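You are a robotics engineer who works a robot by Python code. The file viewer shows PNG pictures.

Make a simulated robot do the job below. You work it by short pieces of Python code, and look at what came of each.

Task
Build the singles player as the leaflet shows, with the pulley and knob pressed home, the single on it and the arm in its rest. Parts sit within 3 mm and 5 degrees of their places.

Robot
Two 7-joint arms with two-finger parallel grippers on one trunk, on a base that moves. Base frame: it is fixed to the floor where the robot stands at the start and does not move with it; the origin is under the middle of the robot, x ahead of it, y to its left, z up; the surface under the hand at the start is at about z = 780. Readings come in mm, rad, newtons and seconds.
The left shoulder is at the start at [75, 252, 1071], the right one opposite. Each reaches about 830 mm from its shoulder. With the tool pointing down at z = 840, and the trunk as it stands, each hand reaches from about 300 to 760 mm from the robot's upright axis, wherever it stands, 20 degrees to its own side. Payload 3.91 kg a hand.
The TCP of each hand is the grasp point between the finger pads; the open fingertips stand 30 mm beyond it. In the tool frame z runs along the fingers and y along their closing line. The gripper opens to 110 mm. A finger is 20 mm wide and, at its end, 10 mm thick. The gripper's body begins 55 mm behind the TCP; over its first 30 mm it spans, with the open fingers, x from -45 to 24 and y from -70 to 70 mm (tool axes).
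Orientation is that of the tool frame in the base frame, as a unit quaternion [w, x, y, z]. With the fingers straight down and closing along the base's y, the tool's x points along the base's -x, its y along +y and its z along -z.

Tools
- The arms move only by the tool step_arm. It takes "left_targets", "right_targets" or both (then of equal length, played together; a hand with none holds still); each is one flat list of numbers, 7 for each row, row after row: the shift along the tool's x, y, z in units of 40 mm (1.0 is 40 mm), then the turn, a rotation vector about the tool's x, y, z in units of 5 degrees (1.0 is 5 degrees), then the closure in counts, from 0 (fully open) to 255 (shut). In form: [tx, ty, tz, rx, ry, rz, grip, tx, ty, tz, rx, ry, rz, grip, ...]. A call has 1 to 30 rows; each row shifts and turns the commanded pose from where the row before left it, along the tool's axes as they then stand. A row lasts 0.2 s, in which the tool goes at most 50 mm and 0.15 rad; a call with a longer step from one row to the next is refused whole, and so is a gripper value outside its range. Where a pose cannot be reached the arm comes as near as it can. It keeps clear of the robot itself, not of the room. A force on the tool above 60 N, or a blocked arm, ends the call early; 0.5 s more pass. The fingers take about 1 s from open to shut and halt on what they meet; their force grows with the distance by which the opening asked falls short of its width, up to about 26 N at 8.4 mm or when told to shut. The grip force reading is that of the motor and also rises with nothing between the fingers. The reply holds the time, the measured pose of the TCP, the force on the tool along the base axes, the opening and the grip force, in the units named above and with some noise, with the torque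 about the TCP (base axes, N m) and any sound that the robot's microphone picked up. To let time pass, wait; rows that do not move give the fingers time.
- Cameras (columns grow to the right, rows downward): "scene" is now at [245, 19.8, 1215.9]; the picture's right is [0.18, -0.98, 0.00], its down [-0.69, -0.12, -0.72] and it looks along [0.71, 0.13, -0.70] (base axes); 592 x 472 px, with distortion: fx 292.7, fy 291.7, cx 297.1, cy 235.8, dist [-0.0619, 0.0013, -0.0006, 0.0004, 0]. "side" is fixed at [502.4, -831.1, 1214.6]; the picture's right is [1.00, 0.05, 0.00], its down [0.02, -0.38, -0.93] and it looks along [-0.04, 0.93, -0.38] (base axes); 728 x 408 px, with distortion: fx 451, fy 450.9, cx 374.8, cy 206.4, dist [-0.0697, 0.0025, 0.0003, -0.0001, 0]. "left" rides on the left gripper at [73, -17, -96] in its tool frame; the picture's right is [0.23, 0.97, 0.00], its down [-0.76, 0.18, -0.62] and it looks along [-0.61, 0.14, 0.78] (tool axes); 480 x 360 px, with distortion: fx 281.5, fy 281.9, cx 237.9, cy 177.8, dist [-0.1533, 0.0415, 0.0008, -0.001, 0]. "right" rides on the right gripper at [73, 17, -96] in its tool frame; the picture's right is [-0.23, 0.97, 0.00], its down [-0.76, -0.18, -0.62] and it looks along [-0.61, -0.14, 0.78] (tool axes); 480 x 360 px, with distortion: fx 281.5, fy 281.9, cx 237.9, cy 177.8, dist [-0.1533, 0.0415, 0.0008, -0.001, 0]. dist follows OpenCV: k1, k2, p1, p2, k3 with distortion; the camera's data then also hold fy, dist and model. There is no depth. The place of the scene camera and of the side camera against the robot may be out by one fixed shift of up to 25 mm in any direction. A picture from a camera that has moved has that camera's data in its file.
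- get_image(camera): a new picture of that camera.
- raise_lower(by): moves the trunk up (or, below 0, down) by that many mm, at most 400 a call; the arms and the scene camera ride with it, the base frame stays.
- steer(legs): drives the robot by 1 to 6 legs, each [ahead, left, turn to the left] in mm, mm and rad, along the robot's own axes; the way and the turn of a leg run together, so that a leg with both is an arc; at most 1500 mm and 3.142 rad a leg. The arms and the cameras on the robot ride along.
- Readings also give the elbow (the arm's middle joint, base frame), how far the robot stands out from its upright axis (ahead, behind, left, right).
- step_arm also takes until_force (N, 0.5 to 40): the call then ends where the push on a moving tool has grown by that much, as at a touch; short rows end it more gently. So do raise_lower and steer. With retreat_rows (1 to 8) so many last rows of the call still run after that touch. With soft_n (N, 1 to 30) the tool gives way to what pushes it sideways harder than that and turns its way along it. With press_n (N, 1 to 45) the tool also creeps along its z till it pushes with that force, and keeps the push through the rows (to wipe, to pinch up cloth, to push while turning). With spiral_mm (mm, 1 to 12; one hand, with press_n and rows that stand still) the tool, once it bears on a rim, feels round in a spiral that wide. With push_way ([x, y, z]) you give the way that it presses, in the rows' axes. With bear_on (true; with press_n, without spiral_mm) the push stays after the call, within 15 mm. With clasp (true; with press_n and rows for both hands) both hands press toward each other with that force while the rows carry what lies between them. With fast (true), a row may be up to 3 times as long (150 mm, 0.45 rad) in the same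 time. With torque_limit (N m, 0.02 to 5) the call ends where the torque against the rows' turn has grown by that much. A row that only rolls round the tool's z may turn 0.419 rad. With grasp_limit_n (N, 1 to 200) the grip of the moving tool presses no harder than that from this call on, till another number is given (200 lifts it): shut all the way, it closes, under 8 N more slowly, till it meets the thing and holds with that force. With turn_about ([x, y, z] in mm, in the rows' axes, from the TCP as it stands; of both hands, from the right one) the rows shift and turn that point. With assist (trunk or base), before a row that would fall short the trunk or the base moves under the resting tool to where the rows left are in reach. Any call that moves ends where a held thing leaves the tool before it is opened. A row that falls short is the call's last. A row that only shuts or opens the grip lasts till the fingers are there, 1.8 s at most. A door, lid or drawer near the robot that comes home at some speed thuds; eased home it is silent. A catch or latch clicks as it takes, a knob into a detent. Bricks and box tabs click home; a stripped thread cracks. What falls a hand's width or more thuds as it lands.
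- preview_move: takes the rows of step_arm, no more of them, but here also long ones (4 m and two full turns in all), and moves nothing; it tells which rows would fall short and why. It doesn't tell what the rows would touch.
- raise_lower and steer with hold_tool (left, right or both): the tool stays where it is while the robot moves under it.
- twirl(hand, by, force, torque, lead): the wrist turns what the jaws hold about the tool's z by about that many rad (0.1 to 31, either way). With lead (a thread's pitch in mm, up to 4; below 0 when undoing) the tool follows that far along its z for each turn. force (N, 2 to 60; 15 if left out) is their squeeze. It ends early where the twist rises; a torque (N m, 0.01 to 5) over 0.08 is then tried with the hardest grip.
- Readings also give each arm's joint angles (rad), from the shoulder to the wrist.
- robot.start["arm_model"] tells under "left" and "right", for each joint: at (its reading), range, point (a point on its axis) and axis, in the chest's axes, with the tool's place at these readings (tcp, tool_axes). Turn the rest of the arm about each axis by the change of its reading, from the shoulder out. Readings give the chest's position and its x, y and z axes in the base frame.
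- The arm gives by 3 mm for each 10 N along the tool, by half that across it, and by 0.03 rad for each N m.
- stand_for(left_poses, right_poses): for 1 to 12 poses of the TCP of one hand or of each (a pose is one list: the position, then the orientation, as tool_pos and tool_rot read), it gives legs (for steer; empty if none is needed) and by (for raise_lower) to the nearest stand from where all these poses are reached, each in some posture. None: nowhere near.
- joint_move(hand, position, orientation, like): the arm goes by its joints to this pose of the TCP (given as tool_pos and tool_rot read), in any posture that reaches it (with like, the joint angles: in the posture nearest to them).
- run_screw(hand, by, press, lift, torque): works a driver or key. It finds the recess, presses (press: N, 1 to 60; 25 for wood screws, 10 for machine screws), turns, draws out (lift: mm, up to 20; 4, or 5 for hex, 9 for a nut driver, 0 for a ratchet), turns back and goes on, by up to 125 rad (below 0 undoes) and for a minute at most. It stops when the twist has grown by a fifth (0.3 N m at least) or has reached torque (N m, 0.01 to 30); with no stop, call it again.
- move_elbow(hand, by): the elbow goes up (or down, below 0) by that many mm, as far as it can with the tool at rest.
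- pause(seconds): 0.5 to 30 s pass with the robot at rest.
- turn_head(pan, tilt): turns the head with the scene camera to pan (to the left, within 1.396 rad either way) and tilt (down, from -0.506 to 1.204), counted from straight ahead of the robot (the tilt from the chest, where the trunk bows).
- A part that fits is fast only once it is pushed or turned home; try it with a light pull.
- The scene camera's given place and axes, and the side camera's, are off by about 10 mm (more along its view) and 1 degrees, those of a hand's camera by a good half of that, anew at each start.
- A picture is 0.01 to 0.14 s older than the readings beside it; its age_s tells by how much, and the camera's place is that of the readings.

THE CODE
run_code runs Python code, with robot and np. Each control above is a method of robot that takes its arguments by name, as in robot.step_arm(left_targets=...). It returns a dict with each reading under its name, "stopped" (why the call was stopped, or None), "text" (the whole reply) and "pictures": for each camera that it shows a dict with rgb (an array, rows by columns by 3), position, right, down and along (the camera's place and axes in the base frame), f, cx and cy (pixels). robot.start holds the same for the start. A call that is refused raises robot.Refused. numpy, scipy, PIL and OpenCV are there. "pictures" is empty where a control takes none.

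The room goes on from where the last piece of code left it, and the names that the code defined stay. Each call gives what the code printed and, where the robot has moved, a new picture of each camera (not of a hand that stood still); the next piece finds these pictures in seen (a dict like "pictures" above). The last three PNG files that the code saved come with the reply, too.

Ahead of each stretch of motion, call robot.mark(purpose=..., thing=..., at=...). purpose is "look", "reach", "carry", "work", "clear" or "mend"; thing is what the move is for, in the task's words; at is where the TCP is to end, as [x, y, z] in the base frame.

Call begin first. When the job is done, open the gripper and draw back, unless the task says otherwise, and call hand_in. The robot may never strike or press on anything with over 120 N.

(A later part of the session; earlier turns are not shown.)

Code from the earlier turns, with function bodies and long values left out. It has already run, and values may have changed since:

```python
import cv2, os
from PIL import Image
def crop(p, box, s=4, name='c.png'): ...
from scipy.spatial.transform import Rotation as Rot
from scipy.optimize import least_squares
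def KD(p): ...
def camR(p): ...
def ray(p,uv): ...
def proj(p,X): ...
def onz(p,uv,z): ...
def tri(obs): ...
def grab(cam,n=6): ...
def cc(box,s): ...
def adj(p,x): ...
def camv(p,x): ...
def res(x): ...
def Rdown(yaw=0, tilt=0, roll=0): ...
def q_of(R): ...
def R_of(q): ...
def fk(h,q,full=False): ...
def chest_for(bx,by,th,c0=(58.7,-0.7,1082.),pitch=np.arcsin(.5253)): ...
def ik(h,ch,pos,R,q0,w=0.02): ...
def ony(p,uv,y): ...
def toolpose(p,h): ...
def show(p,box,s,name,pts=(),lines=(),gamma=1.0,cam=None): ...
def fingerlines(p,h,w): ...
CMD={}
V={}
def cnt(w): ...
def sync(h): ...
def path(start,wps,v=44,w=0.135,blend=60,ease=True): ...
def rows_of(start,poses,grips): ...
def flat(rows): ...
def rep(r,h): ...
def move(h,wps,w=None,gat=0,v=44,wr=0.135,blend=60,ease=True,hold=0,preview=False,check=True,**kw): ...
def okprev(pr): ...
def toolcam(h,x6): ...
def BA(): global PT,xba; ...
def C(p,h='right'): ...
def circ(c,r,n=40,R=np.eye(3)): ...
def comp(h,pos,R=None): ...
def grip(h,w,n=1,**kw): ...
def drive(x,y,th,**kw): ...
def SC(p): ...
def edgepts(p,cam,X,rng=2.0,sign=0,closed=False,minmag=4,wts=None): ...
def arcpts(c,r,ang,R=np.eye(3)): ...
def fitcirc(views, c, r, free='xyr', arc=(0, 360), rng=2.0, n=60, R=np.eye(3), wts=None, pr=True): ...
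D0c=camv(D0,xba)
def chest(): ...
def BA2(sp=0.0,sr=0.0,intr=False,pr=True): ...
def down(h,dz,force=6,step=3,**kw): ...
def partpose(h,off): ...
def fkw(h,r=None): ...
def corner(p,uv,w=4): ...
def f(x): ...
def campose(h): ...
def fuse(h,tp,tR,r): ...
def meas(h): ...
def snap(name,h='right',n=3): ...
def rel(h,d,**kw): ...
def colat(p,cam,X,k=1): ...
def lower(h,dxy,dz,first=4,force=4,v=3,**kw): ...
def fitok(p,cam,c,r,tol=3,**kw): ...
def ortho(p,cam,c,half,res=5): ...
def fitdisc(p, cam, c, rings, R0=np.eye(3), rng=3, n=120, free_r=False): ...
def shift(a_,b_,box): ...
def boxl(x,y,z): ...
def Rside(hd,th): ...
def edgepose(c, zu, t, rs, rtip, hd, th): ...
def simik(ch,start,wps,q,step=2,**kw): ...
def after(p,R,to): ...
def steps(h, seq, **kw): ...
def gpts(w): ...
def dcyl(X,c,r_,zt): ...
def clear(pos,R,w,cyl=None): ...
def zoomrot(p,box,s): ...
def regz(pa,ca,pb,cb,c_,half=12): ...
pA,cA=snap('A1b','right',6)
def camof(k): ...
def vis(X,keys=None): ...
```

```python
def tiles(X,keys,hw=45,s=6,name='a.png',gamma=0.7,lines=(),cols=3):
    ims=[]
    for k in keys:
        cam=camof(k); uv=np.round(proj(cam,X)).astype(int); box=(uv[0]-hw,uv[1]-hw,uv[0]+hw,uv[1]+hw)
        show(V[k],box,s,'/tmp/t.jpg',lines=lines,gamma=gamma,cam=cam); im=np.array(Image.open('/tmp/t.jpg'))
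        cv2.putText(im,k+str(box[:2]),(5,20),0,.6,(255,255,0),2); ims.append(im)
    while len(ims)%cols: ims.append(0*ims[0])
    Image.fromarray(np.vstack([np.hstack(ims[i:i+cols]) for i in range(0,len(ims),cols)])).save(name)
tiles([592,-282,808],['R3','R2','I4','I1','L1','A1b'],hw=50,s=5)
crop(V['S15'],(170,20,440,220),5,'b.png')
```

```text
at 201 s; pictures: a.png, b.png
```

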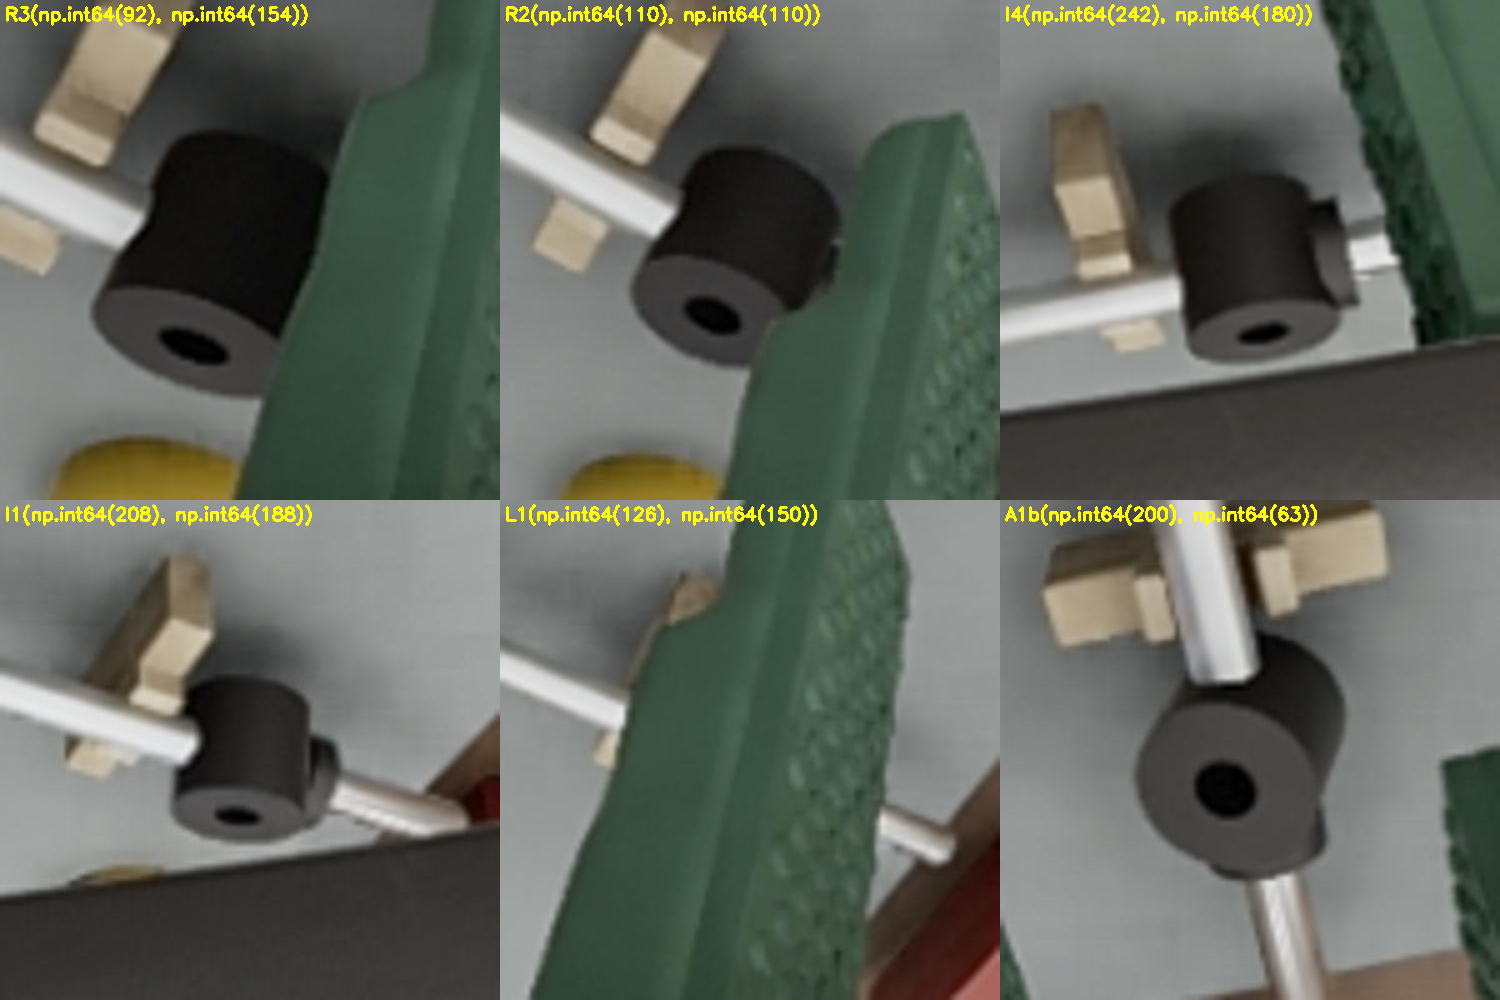

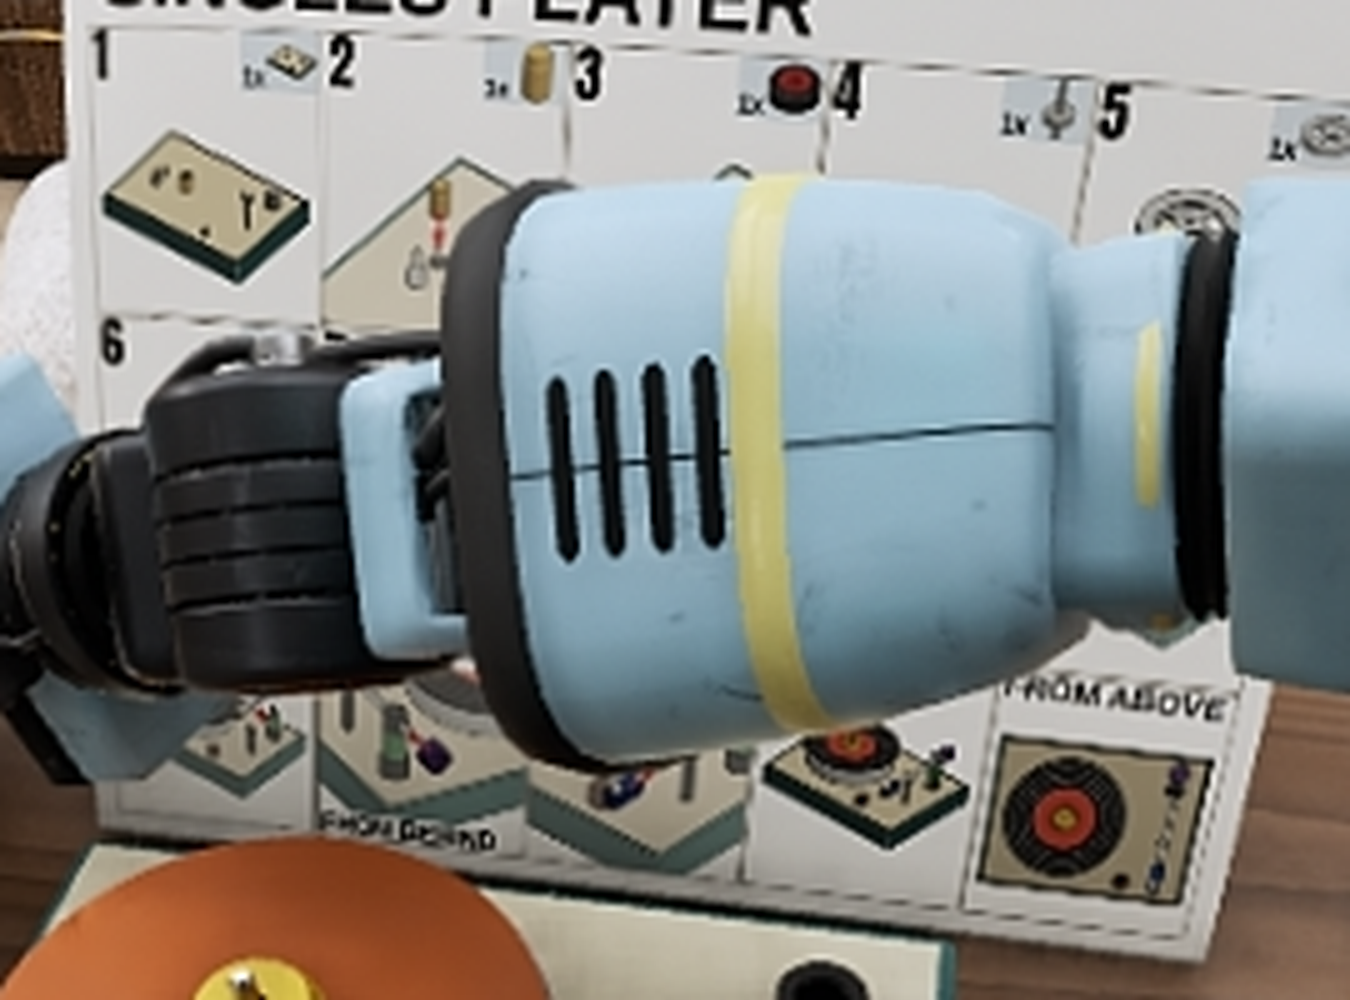

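```python
obs=[('R3',(92,154),(195,347)),('R2',(110,110),(213,316)),('I4',(242,180),(263,330)),('I1',(208,188),(237,316)),('A1b',(200,63),(225,290))]
X,res=tri([(camof(k),cc(b,5)(*uv)) for k,b,uv in obs]); print(X,res)
def armR(yaw,roll,pitch=0): return (Rot.from_euler('z',yaw,degrees=True)*Rot.from_euler('y',pitch,degrees=True)*Rot.from_euler('x',roll,degrees=True))
RX=Rot.from_euler('y',90,degrees=True).as_matrix()
def armlines(top,Rr,r=11,H=20,tz=10,rt=4,L=125,Ls=44,col=(15,9)):
    M=Rr.as_matrix(); top=np.array(top,float); c=top-M[:,2]*tz
    Ls_=[circ(top,r,R=M),circ(top-M[:,2]*H,r,R=M),circ(top,3.6,R=M),[c-M[:,0]*L,c+M[:,0]*Ls],circ(c+M[:,0]*col[0],col[1],R=M@RX),circ(c+M[:,0]*Ls,3.3,R=M@RX),circ(c-M[:,0]*r,rt,R=M@RX)]
    return Ls_
tiles([592,-282,808],['R3','R2','I4','I1','L1','A1b'],hw=50,s=5,lines=armlines(X,armR(5,18)))
```

```text
[ 591.02 -285.77  819.19] [array([ 1.3, -0.5]), array([-0.4, -0.1]), array([-0.6,  0.6]), array([ 0. , -0.2]), array([-0.2,  0.7])]
at 201 s; pictures: a.png
```

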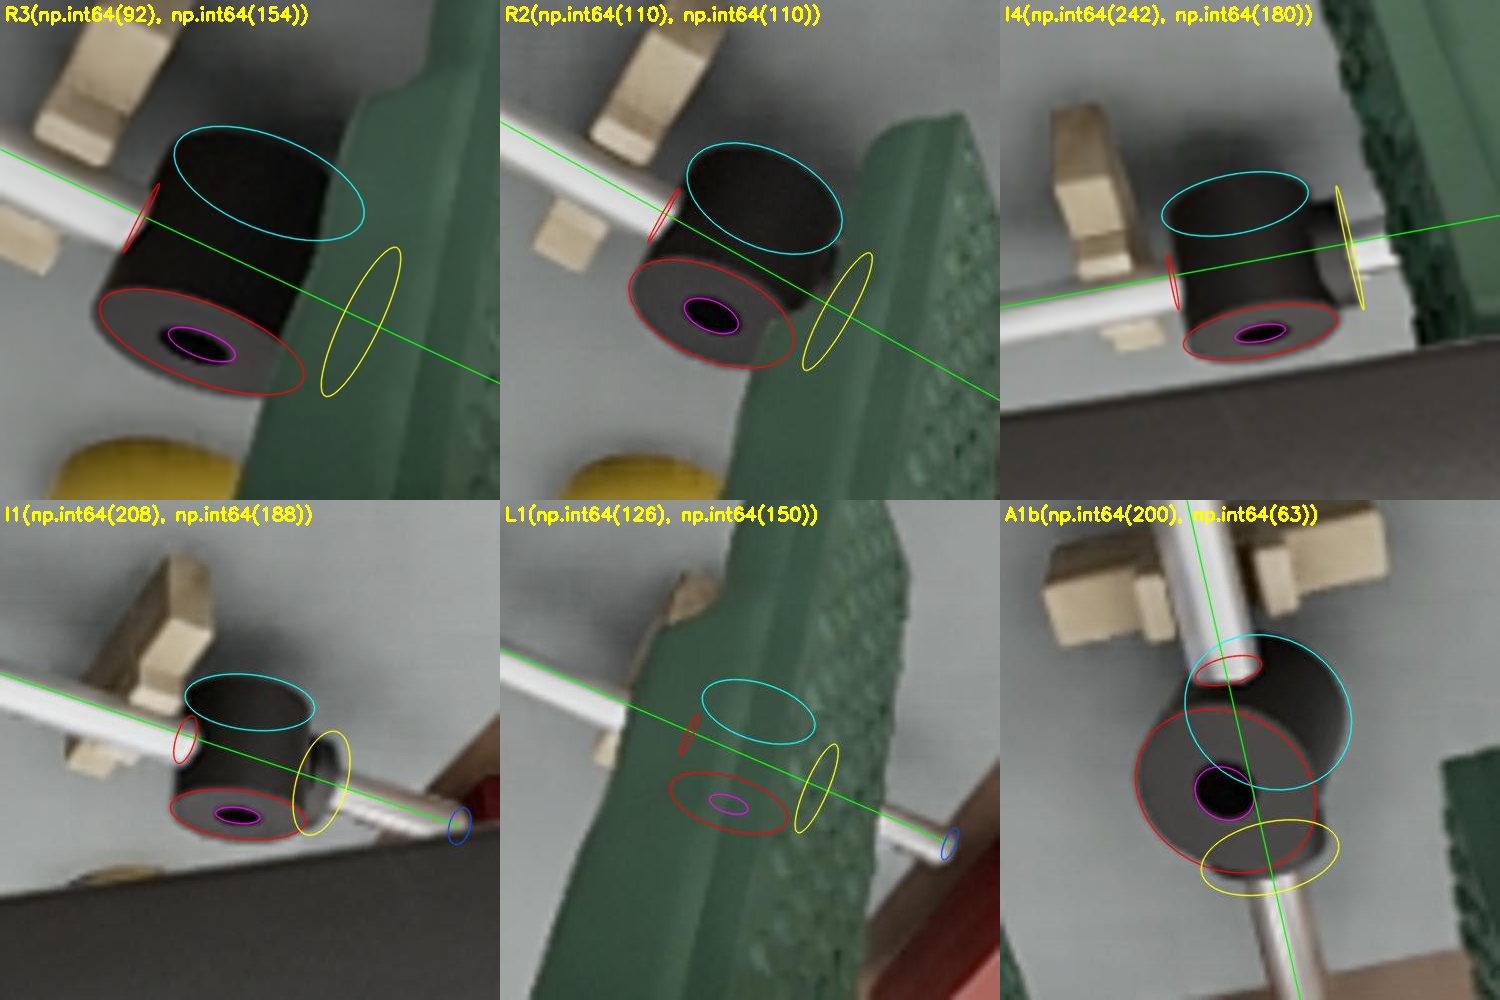

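```python
def sil(cam,a,b,r,sg,n=12):
    a=np.array(a,float); b=np.array(b,float); u=(b-a)/np.linalg.norm(b-a); v=cam['position']-a; v=v-u*(v@u); d=np.linalg.norm(v); v/=d; nn=np.cross(u,v)
    off=r*(r/d*v+sg*np.sqrt(1-(r/d)**2)*nn); return np.linspace(a+off,b+off,n)
def farc(cam,c,r,M,a0,a1,n=24):
    dd=M.T@(cam['position']-c); ang=np.arctan2(dd[1],dd[0])+np.radians(np.linspace(a0,a1,n)); return arcpts(np.array(c,float),r,ang,M)
def fitmodel(model,x0,free,rng=2.5,its=5,pr=True,prior=None):
    # model(x dict)-> list of (key, polyline)
    x=dict(x0); cams={}
    def cam_(k):
        if k not in cams: cams[k]=camof(k)
        return cams[k]
    for it in range(its):
        E=[edgepts(V[k],cam_(k),P,rng if it<2 else min(rng,1.4)) for k,P in model(x,cam_)]
        def f(y):
            z=dict(x); z.update(zip(free,y))
            r_=np.concatenate([((proj(cam_(k),P)-e_)*nr).sum(1)[ok] for (k,P),(e_,nr,ok) in zip(model(z,cam_),E)])
            if prior: r_=np.r_[r_,[(z[k]-m_)/s_*.3 for k,(m_,s_) in prior.items()]]
            return r_
        s=least_squares(f,[x[k] for k in free],loss='cauchy',f_scale=.4); x.update(zip(free,s.x))
    if pr: print({k:round(float(v),2) for k,v in x.items()},'n',len(s.fun),'med',np.round(np.median(np.abs(s.fun)),2))
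    return x
def showmodel(model,x,X,keys,hw=50,s=5,name='a.png',gamma=.7,cols=3):
    ims=[]; ML=model(x,camof)
    for k in keys:
        cam=camof(k); uv=np.round(proj(cam,X)).astype(int); box=tuple(int(v) for v in (uv[0]-hw,uv[1]-hw,uv[0]+hw,uv[1]+hw))
        show(V[k],box,s,'/tmp/t.jpg',lines=[P for kk,P in ML if kk==k],gamma=gamma,cam=cam); im=np.array(Image.open('/tmp/t.jpg'))
        cv2.putText(im,k+str(box[:2]),(5,20),0,.6,(255,255,0),2); ims.append(im)
    while len(ims)%cols: ims.append(0*ims[0])
    Image.fromarray(np.vstack([np.hstack(ims[i:i+cols]) for i in range(0,len(ims),cols)])).save(name)
def armmodel(x,cam_):
    M=armR(x['yaw'],x['roll'],x['pitch']).as_matrix(); top=np.array([x['x'],x['y'],x['z']]); c=top-M[:,2]*x['tz']; bot=top-M[:,2]*x['H']; u=M[:,0]; o=[]
    for k in ['I4','I1','A1b']:
        cam=cam_(k); o+=[(k,farc(cam,top,x['r'],M,-80,80)),(k,farc(cam,top,x['rh'],M,0,350))]
        o+=[(k,farc(cam,top,x['r'],M,110,250))] if k!='A1b' else [(k,farc(cam,top,x['r'],M,80,170))]
        o+=[(k,farc(cam,bot,x['r'],M,-70,70) if k!='A1b' else farc(cam,bot,x['r'],M,-80,10))]
        for sg in(-1,1):
            o+=[(k,sil(cam,c-u*70,c-u*32,x['rt'],sg))]
            if k!='I4': o+=[(k,sil(cam,c+u*20,c+u*38,x['rs'],sg))]
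    for k in ['R2']:
        cam=cam_(k); o+=[(k,farc(cam,top,x['rh'],M,0,350)),(k,farc(cam,bot,x['r'],M,-60,70)),(k,farc(cam,top,x['r'],M,-40,190))]
        for sg in(-1,1): o+=[(k,sil(cam,c-u*70,c-u*32,x['rt'],sg))]
    return o
xa=dict(x=591,y=-285.8,z=819.2,yaw=5,roll=17,pitch=0,r=10.8,rh=3.6,H=20,tz=8.5,rt=4,rs=3.2)
xa=fitmodel(armmodel,xa,list(xa))
showmodel(armmodel,xa,[580,-282,808],['R2','I4','I1','A1b'],hw=80,s=4,cols=2)
```

```text
{'x': 590.82, 'y': -285.34, 'z': 819.76, 'yaw': 6.4, 'roll': 15.39, 'pitch': -2.13, 'r': 11.19, 'rh': 3.75, 'H': 19.6, 'tz': 9.24, 'rt': 3.45, 'rs': 2.12} n 470 med 0.29
at 201 s; pictures: a.png
```

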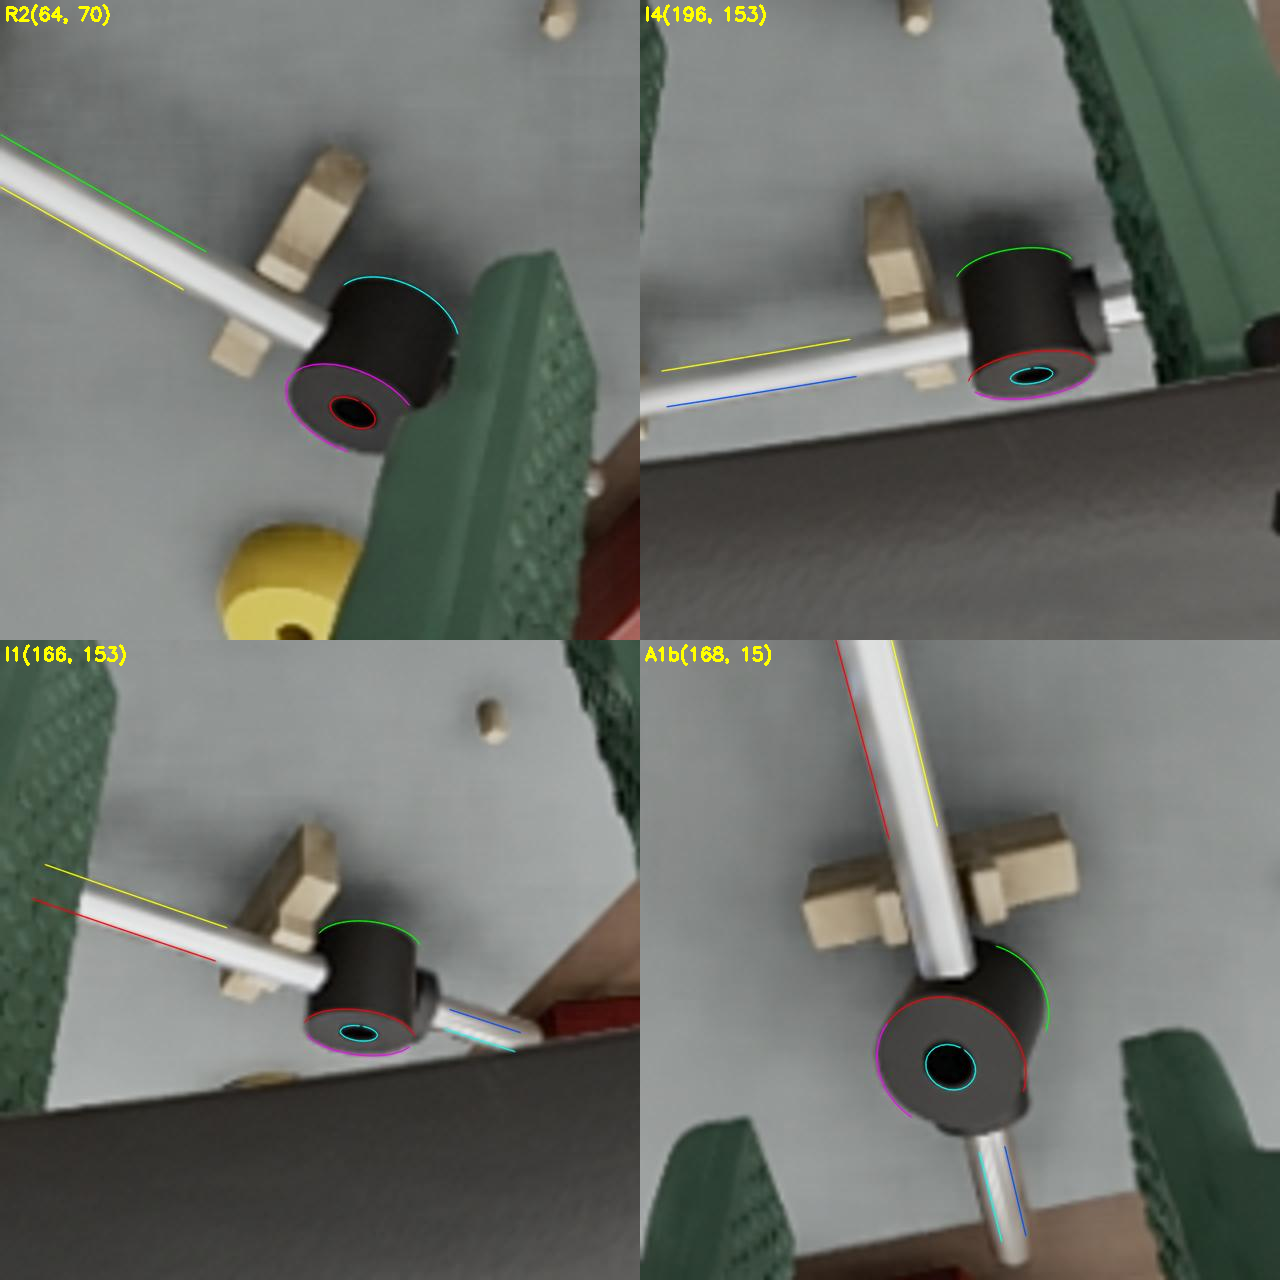

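```python
h='right'
Ra=armR(5.3,15.4); nA=Ra.as_matrix()[:,2]; topA=np.array([590.8,-285.3,819.7]); Rg=Ra*Rdown(0)
G=topA+13*nA
print(G,clear(G,Rg,38,{'rod':((635,-474),40,940),'lampbase':((700,-317),55,835)}))
robot.mark(purpose='reach',thing='tone arm',at=G.round(1).tolist())
r=move(h,[(G+20*nA+[1.3,0,0],Rg),(G+[1.3,0,0],Rg)],w=38,v=16,wr=0.09,blend=15,until_force=8)
pA2,cA2=snap('A2'); print(meas(h)[0],(meas(h)[1]*Rg.inv()).as_rotvec(degrees=True))
tp,tR=meas(h); print('hub top in tool',tR.inv().apply(topA-tp))
show(pA2,(120,0,400,280),4,'a.png',lines=armlines(topA,Ra,tz=8,col=(14,8)),gamma=.7,cam=cA2)
```

```text
[ 591.12 -288.74  832.23] {'rod': 62.5, 'lampbase': 40.8, 'leaf': None, 'zmin': 795.6}
t=203.0 pos [ 590.98 -290.    831.74] rd [ 0.02 -0.1   0.36] cmd-err [-1.44 -1.26 -0.49] rot-err [-0.23 -0.03 -0.21] F [-0.6, -0.2, 0.3] T [0.0, 0.02, 0.0] w 37.6 gf 0.2 
   q [1.883, 1.656, -1.541, 1.272, 1.916, -1.431, -0.227] elbow [297.6, -282.2, 1069.0] stopped: None ["right joints allow a turn about the tool's z of: [3.142, -2.793]"]
[ 590.98 -290.    831.74] [-0.23 -0.03 -0.21]
hub top in tool [-0.23  1.38 12.85]
at 203 s; pictures: scene, right, side, a.png
```

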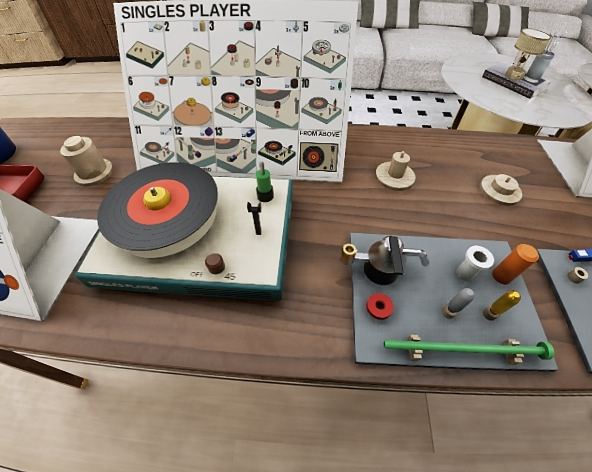

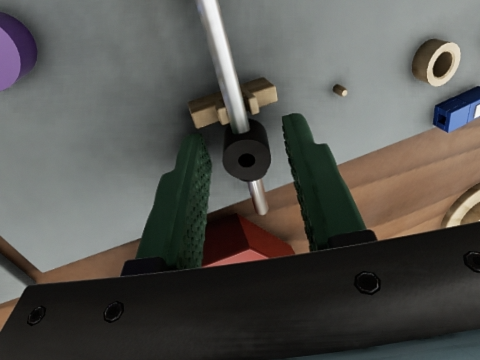

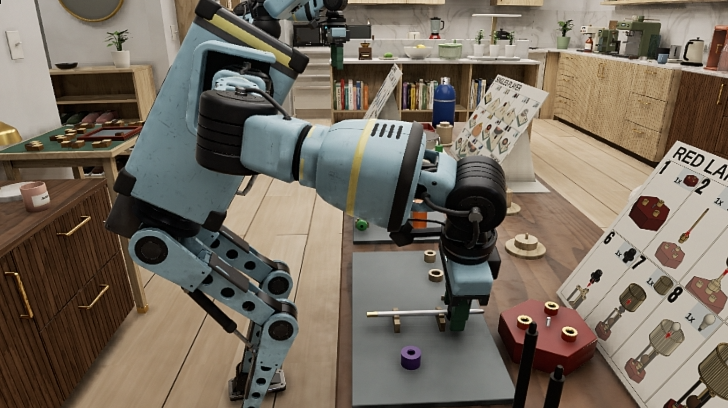

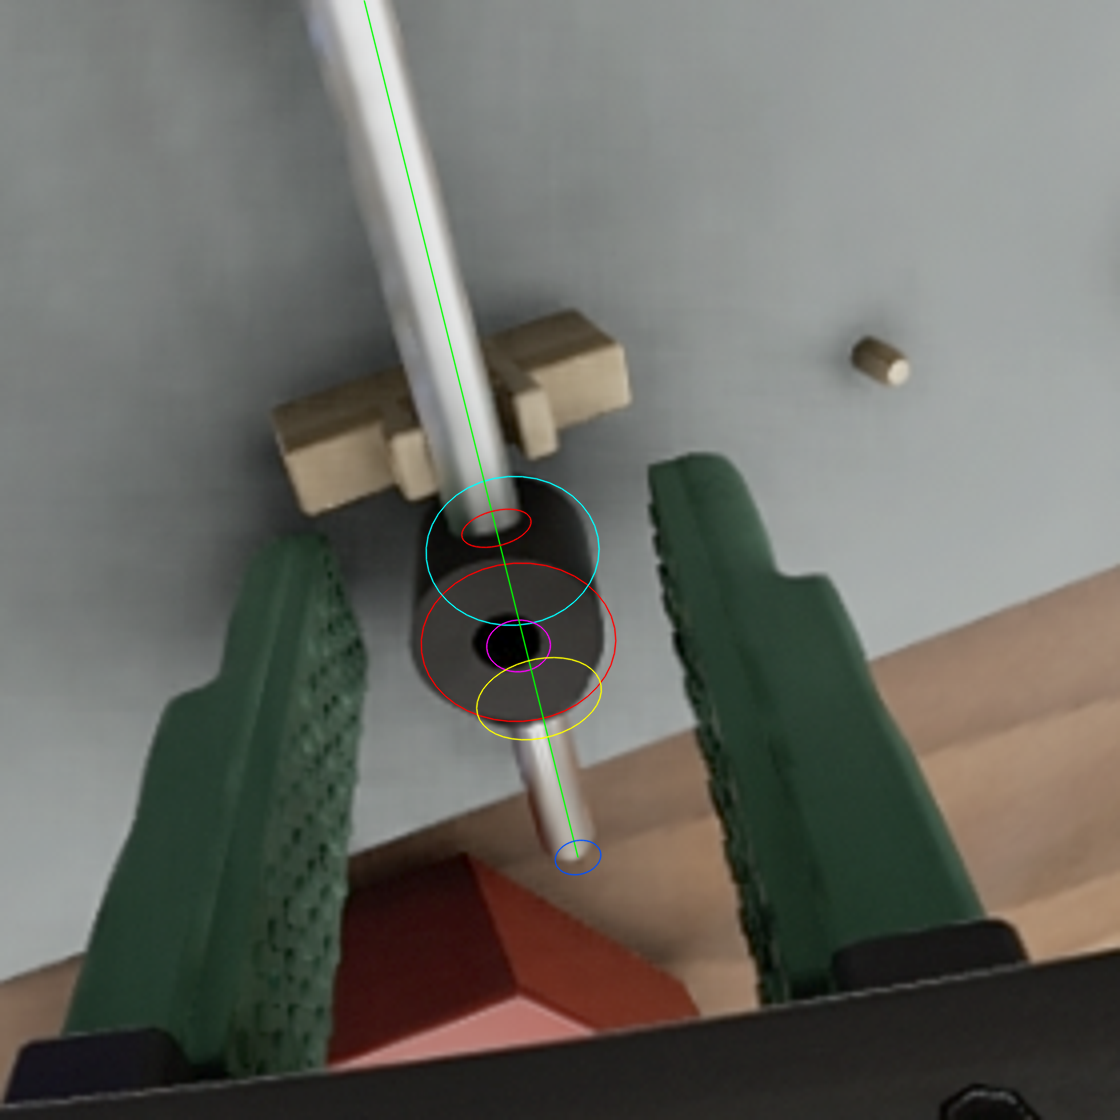

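```python
pD,cD=snap('D13','side',8); pS,cS=snap('S21','scene',8)
r=grip(h,0,grasp_limit_n=22)
pA3,cA3=snap('A3')
crop(pA3,(120,0,400,280),4,'a.png'); crop(pD,(350,280,510,380),8,'b.png'); crop(pS,(125,120,345,180),7,'c.png')
```

```text
t=204.0 pos [ 590.07 -289.9   831.8 ] rd [ 0.23 -0.4   0.3 ] cmd-err [-2.35 -1.16 -0.44] rot-err [-0.22 -0.05 -0.21] F [0.2, 0.9, 0.5] T [-0.02, -0.01, 0.0] w 21.0 gf 20.5 
   q [1.883, 1.66, -1.541, 1.276, 1.916, -1.431, -0.227] elbow [300.3, -277.5, 1071.8] stopped: None ["right joints allow a turn about the tool's z of: [3.142, -2.793]"]
at 204 s; pictures: scene, right, side, a.png, b.png, c.png
```

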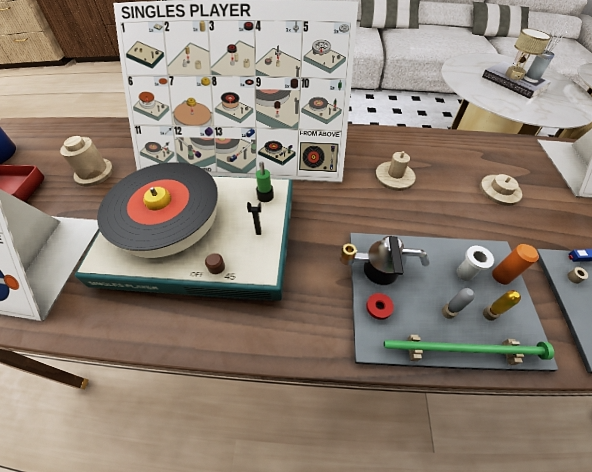

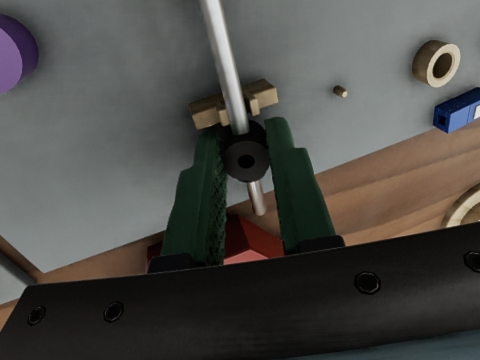

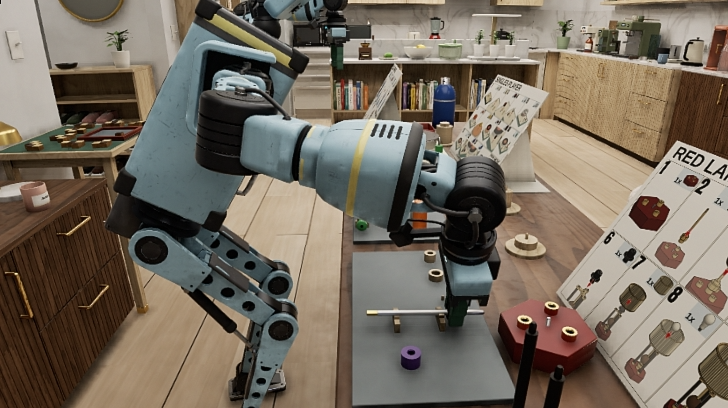

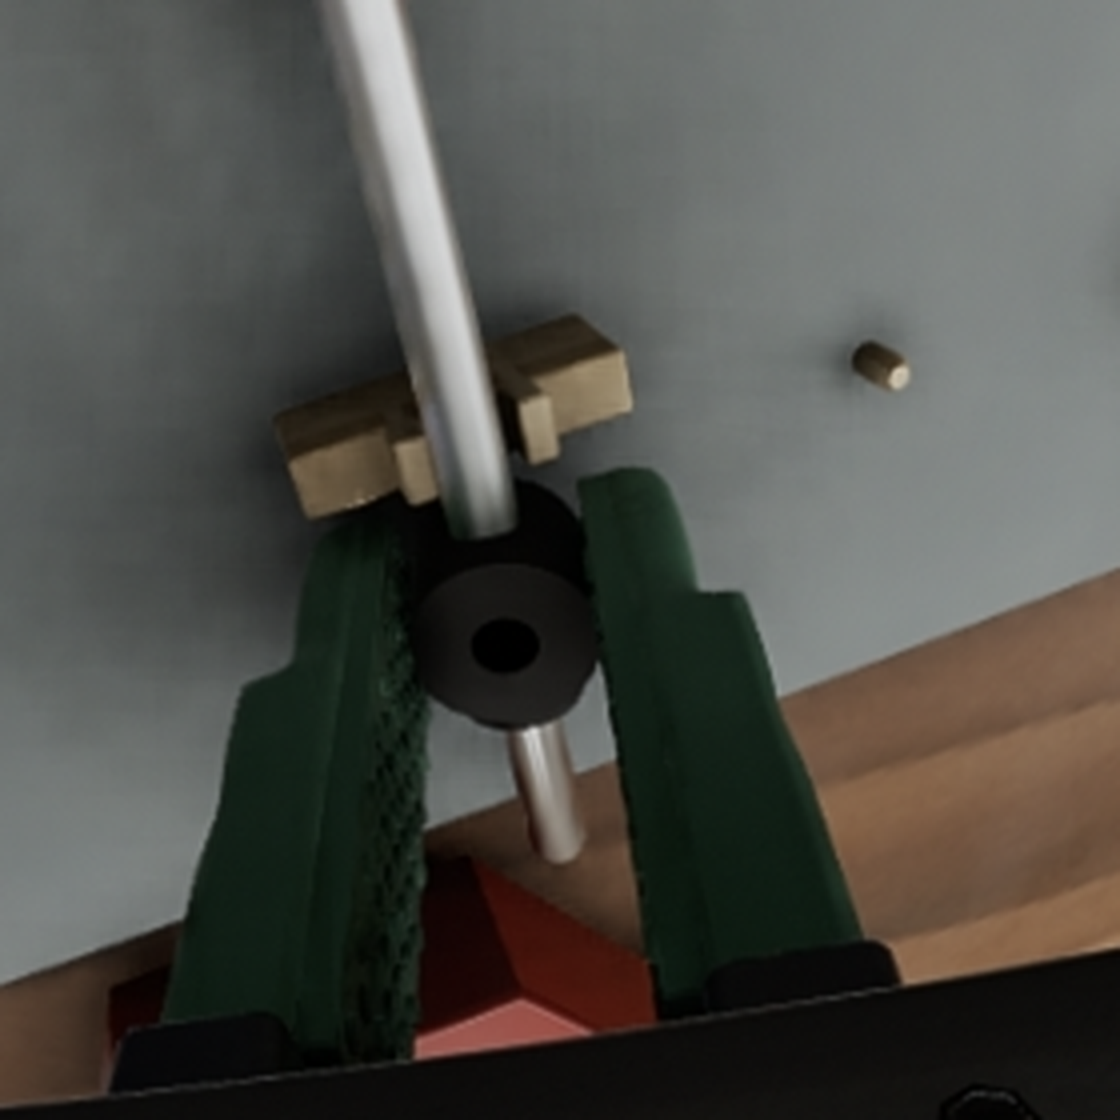

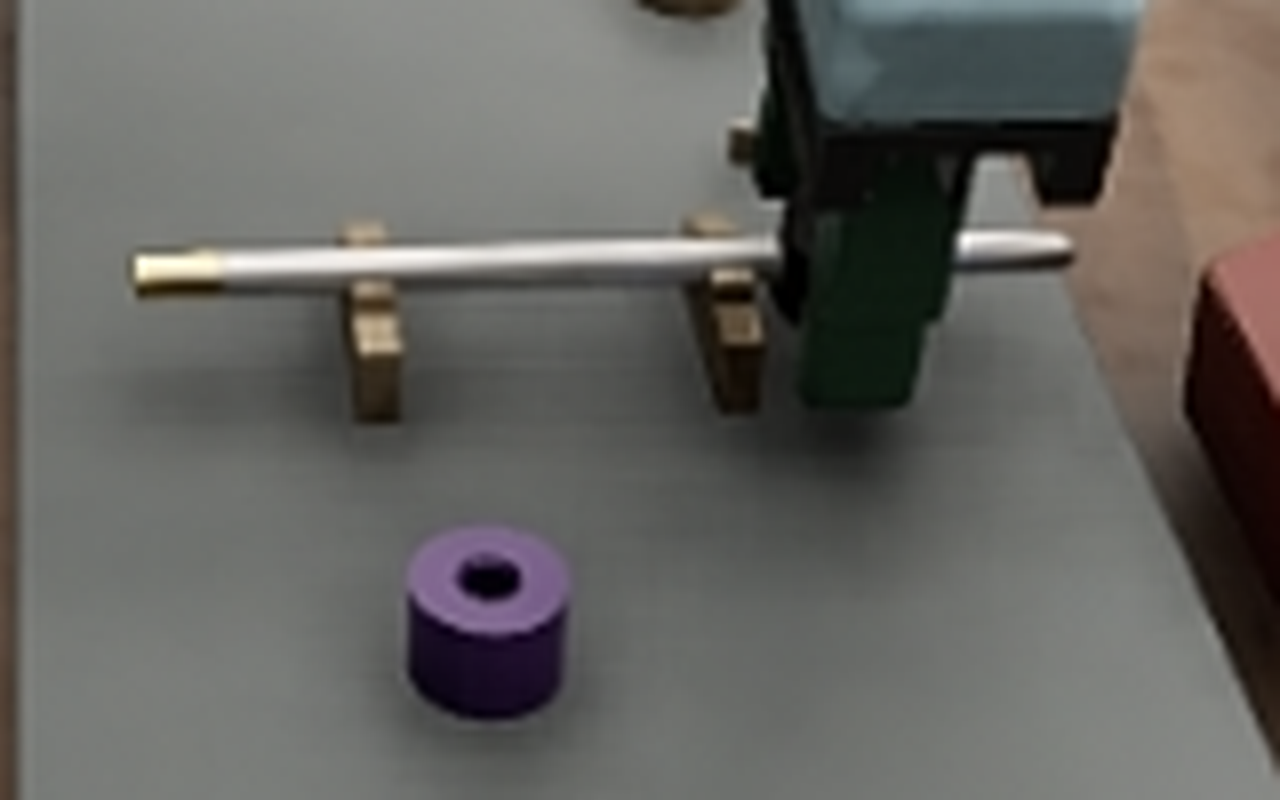

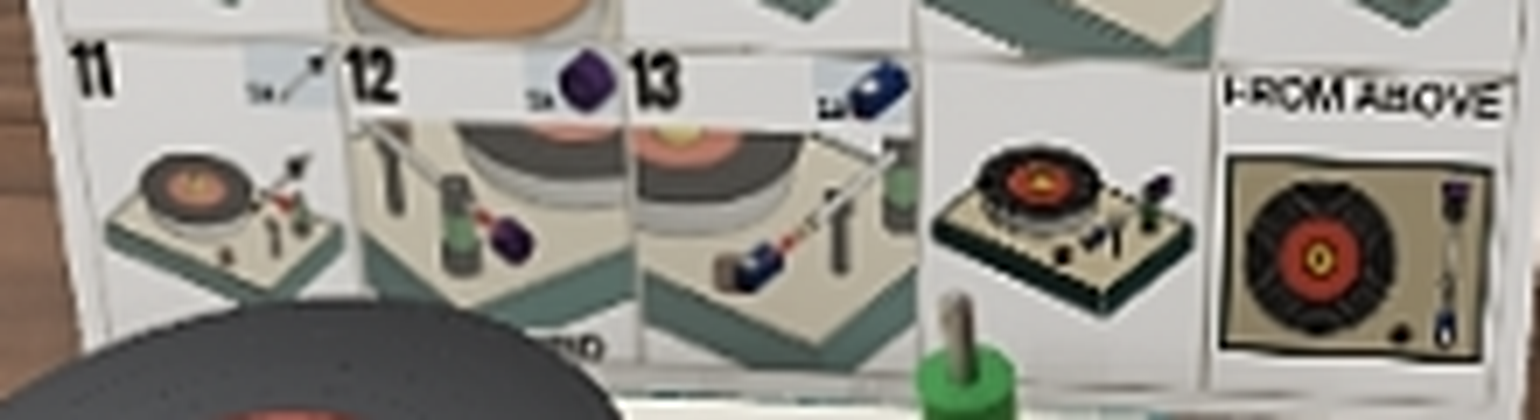

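```python
PIL=np.array([619.6,418.3]); Rp=Rdown(6)
robot.mark(purpose='carry',thing='tone arm',at=[619.6,418.3,911.2])
p0=CMD[h][0]
wps=[(p0+[0,0,35],Rg),([598,-215,955],Rp),([615,150,975],Rp),([619.6,418.3,975],Rp),([619.6,418.3,954],Rp)]
r=move(h,wps,v=42,blend=[15,60,60,18])
pA4,cA4=snap('A4',n=5)
crop(pA4,(100,0,420,280),4,'a.png')
```

```text
t=208.7 pos [619.09 417.72 952.63] rd [-0.59 -0.12  0.27] cmd-err [-0.51 -0.58 -1.37] rot-err [-0.08 -0.03 -0.14] F [-0.4, 0.0, -0.2] T [0.01, -0.01, 0.01] w 21.1 gf 20.5 
   q [2.168, 0.103, -1.407, 1.136, 1.539, -1.744, 1.23] elbow [518.1, 130.5, 1089.3] stopped: None ["right joints allow a turn about the tool's z of: [1.745, -4.189]"]
at 209 s; pictures: scene, right, side, a.png
```

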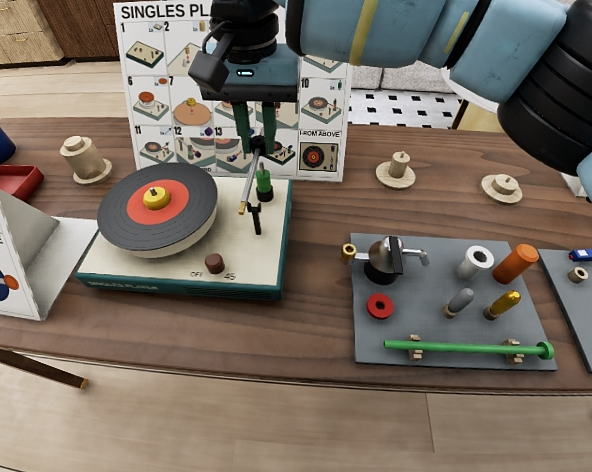

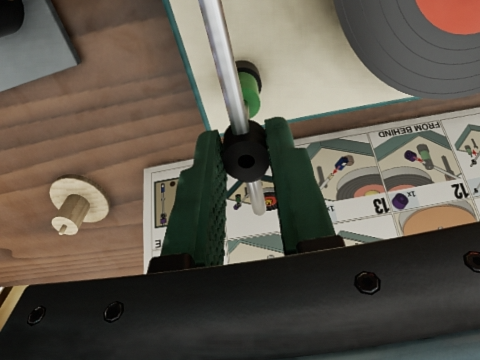

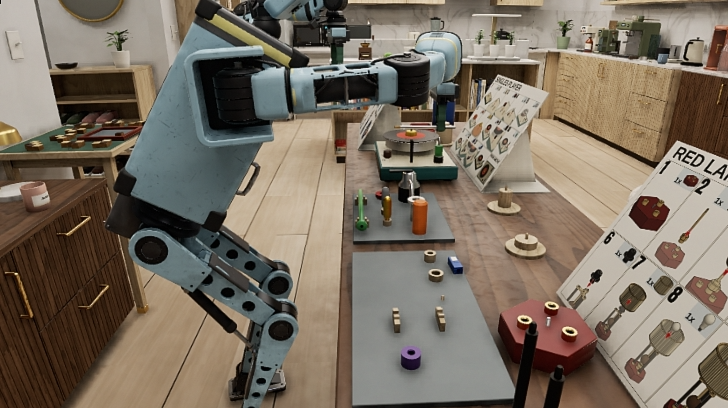

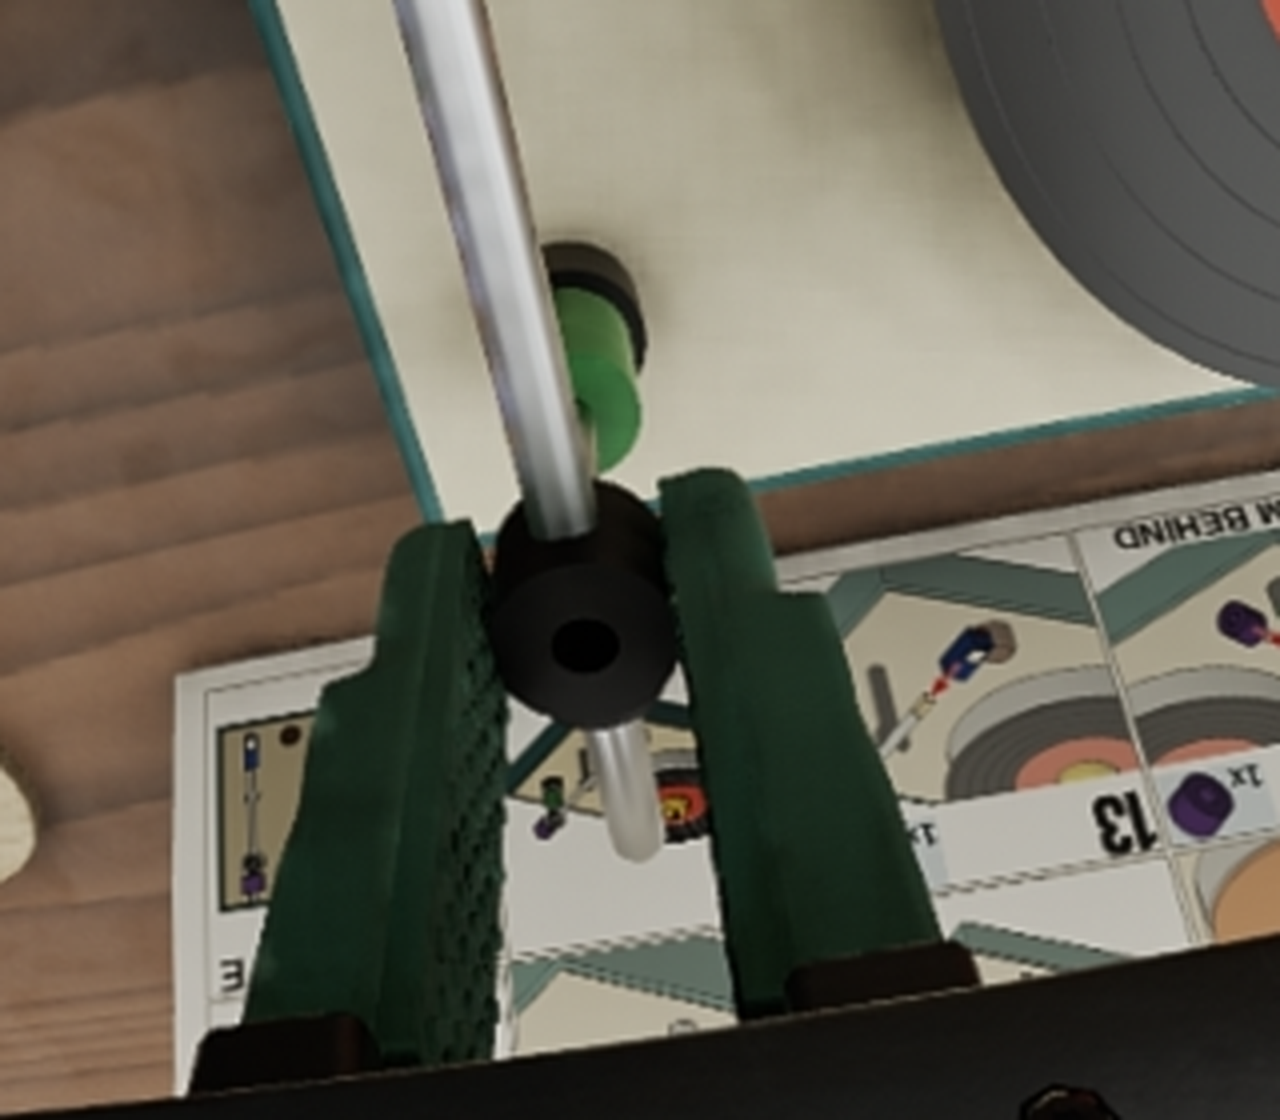

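```python
pS,cS=snap('S22','scene',8); pD,cD=snap('D14','side',8)
def held(key):
    def m(x,cam_):
        cam=cam_(key); M=armR(x['yaw'],x['roll'],x['pitch']).as_matrix(); top=np.array([x['x'],x['y'],x['z']]); c=top-M[:,2]*x['tz']; bot=top-M[:,2]*x['H']; u=M[:,0]
        o=[(key,farc(cam,top,x['rh'],M,0,350)),(key,farc(cam,top,x['r'],M,-60,60)),(key,farc(cam,top,x['r'],M,110,150)),(key,farc(cam,top,x['r'],M,-100,-85)),(key,farc(cam,bot,x['r'],M,-55,-5))]
        for sg in(-1,1): o+=[(key,sil(cam,c-u*70,c-u*20,x['rt'],sg,30)),(key,sil(cam,c+u*18,c+u*34,x['rs'],sg))]
        return o
    return m
tp,tR=pA4['tool']; t0=tp+tR.apply([-0.2,0,12.85])
xh=dict(x=t0[0],y=t0[1],z=t0[2],yaw=6,roll=0,pitch=0,r=11,rh=3.75,H=20,tz=8,rt=4,rs=4)
xh=fitmodel(held('A4'),xh,['x','y','yaw','r','rh','rt','rs','H','tz'],rng=1.8,prior={'tz':(8,1)})
print('top in tool',tR.inv().apply(np.array([xh['x'],xh['y'],xh['z']])-tp))
def pilm(key,a=(-170,-10)):
    def m(x,cam_):
        cam=cam_(key); c=np.array([x['x'],x['y'],x['z']])
        return [(key,farc(cam,c,x['r'],np.eye(3),*a,n=40))]
    return m
for k in ['L7','L6']:
    print(k,V[k]['tool'][0])
for o in vis([545,408,885])[:12]: print(o)
showmodel(held('A4'),xh,t0+[-20,0,0],['A4'],hw=110,s=5,cols=1)
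show(pA4,(210,50,290,130),12,'b.png',lines=[circ([*PIL,878.2],10),circ([*PIL,878.2],3.3),circ([*PIL,901.5],3.3)],gamma=.7,cam=cA4)
```

```text
code87:4: RuntimeWarning: invalid value encountered in sqrt
  off=r*(r/d*v+sg*np.sqrt(1-(r/d)**2)*nn); return np.linspace(a+off,b+off,n)
{'x': 619.17, 'y': 417.74, 'z': 939.78, 'yaw': 5.12, 'roll': 0.0, 'pitch': 0.0, 'r': 11.04, 'rh': 3.83, 'H': 19.54, 'tz': 2.26, 'rt': 3.08, 'rs': 4.39} n 189 med 0.11
top in tool [-0.08  0.04 12.85]
L7 [619.36 418.33 882.98]
L6 [619.6  418.43 883.11]
(187, 'K4', [152.0, 224.0], [403.0, 432.0, 1004.0])
(218, 'R5', [124.0, 119.0], [466.0, 502.0, 1066.0])
(234, 'Y4', [16.0, 102.0], [472.0, 555.0, 1053.0])
(246, 'T4', [37.0, 114.0], [470.0, 560.0, 1062.0])
(246, 'T5', [37.0, 114.0], [470.0, 560.0, 1062.0])
(255, 'R6', [52.0, 141.0], [438.0, 554.0, 1064.0])
(359, 'S15', [333.0, 245.0], [335.0, 395.0, 1176.0])
(361, 'S16', [333.0, 246.0], [335.0, 395.0, 1178.0])
(363, 'S10', [337.0, 245.0], [331.0, 401.0, 1178.0])
(365, 'S5', [337.0, 245.0], [330.0, 401.0, 1180.0])
(365, 'S8', [337.0, 245.0], [330.0, 401.0, 1180.0])
(366, 'S9', [337.0, 246.0], [330.0, 401.0, 1181.0])
at 209 s; pictures: a.png, b.png
```

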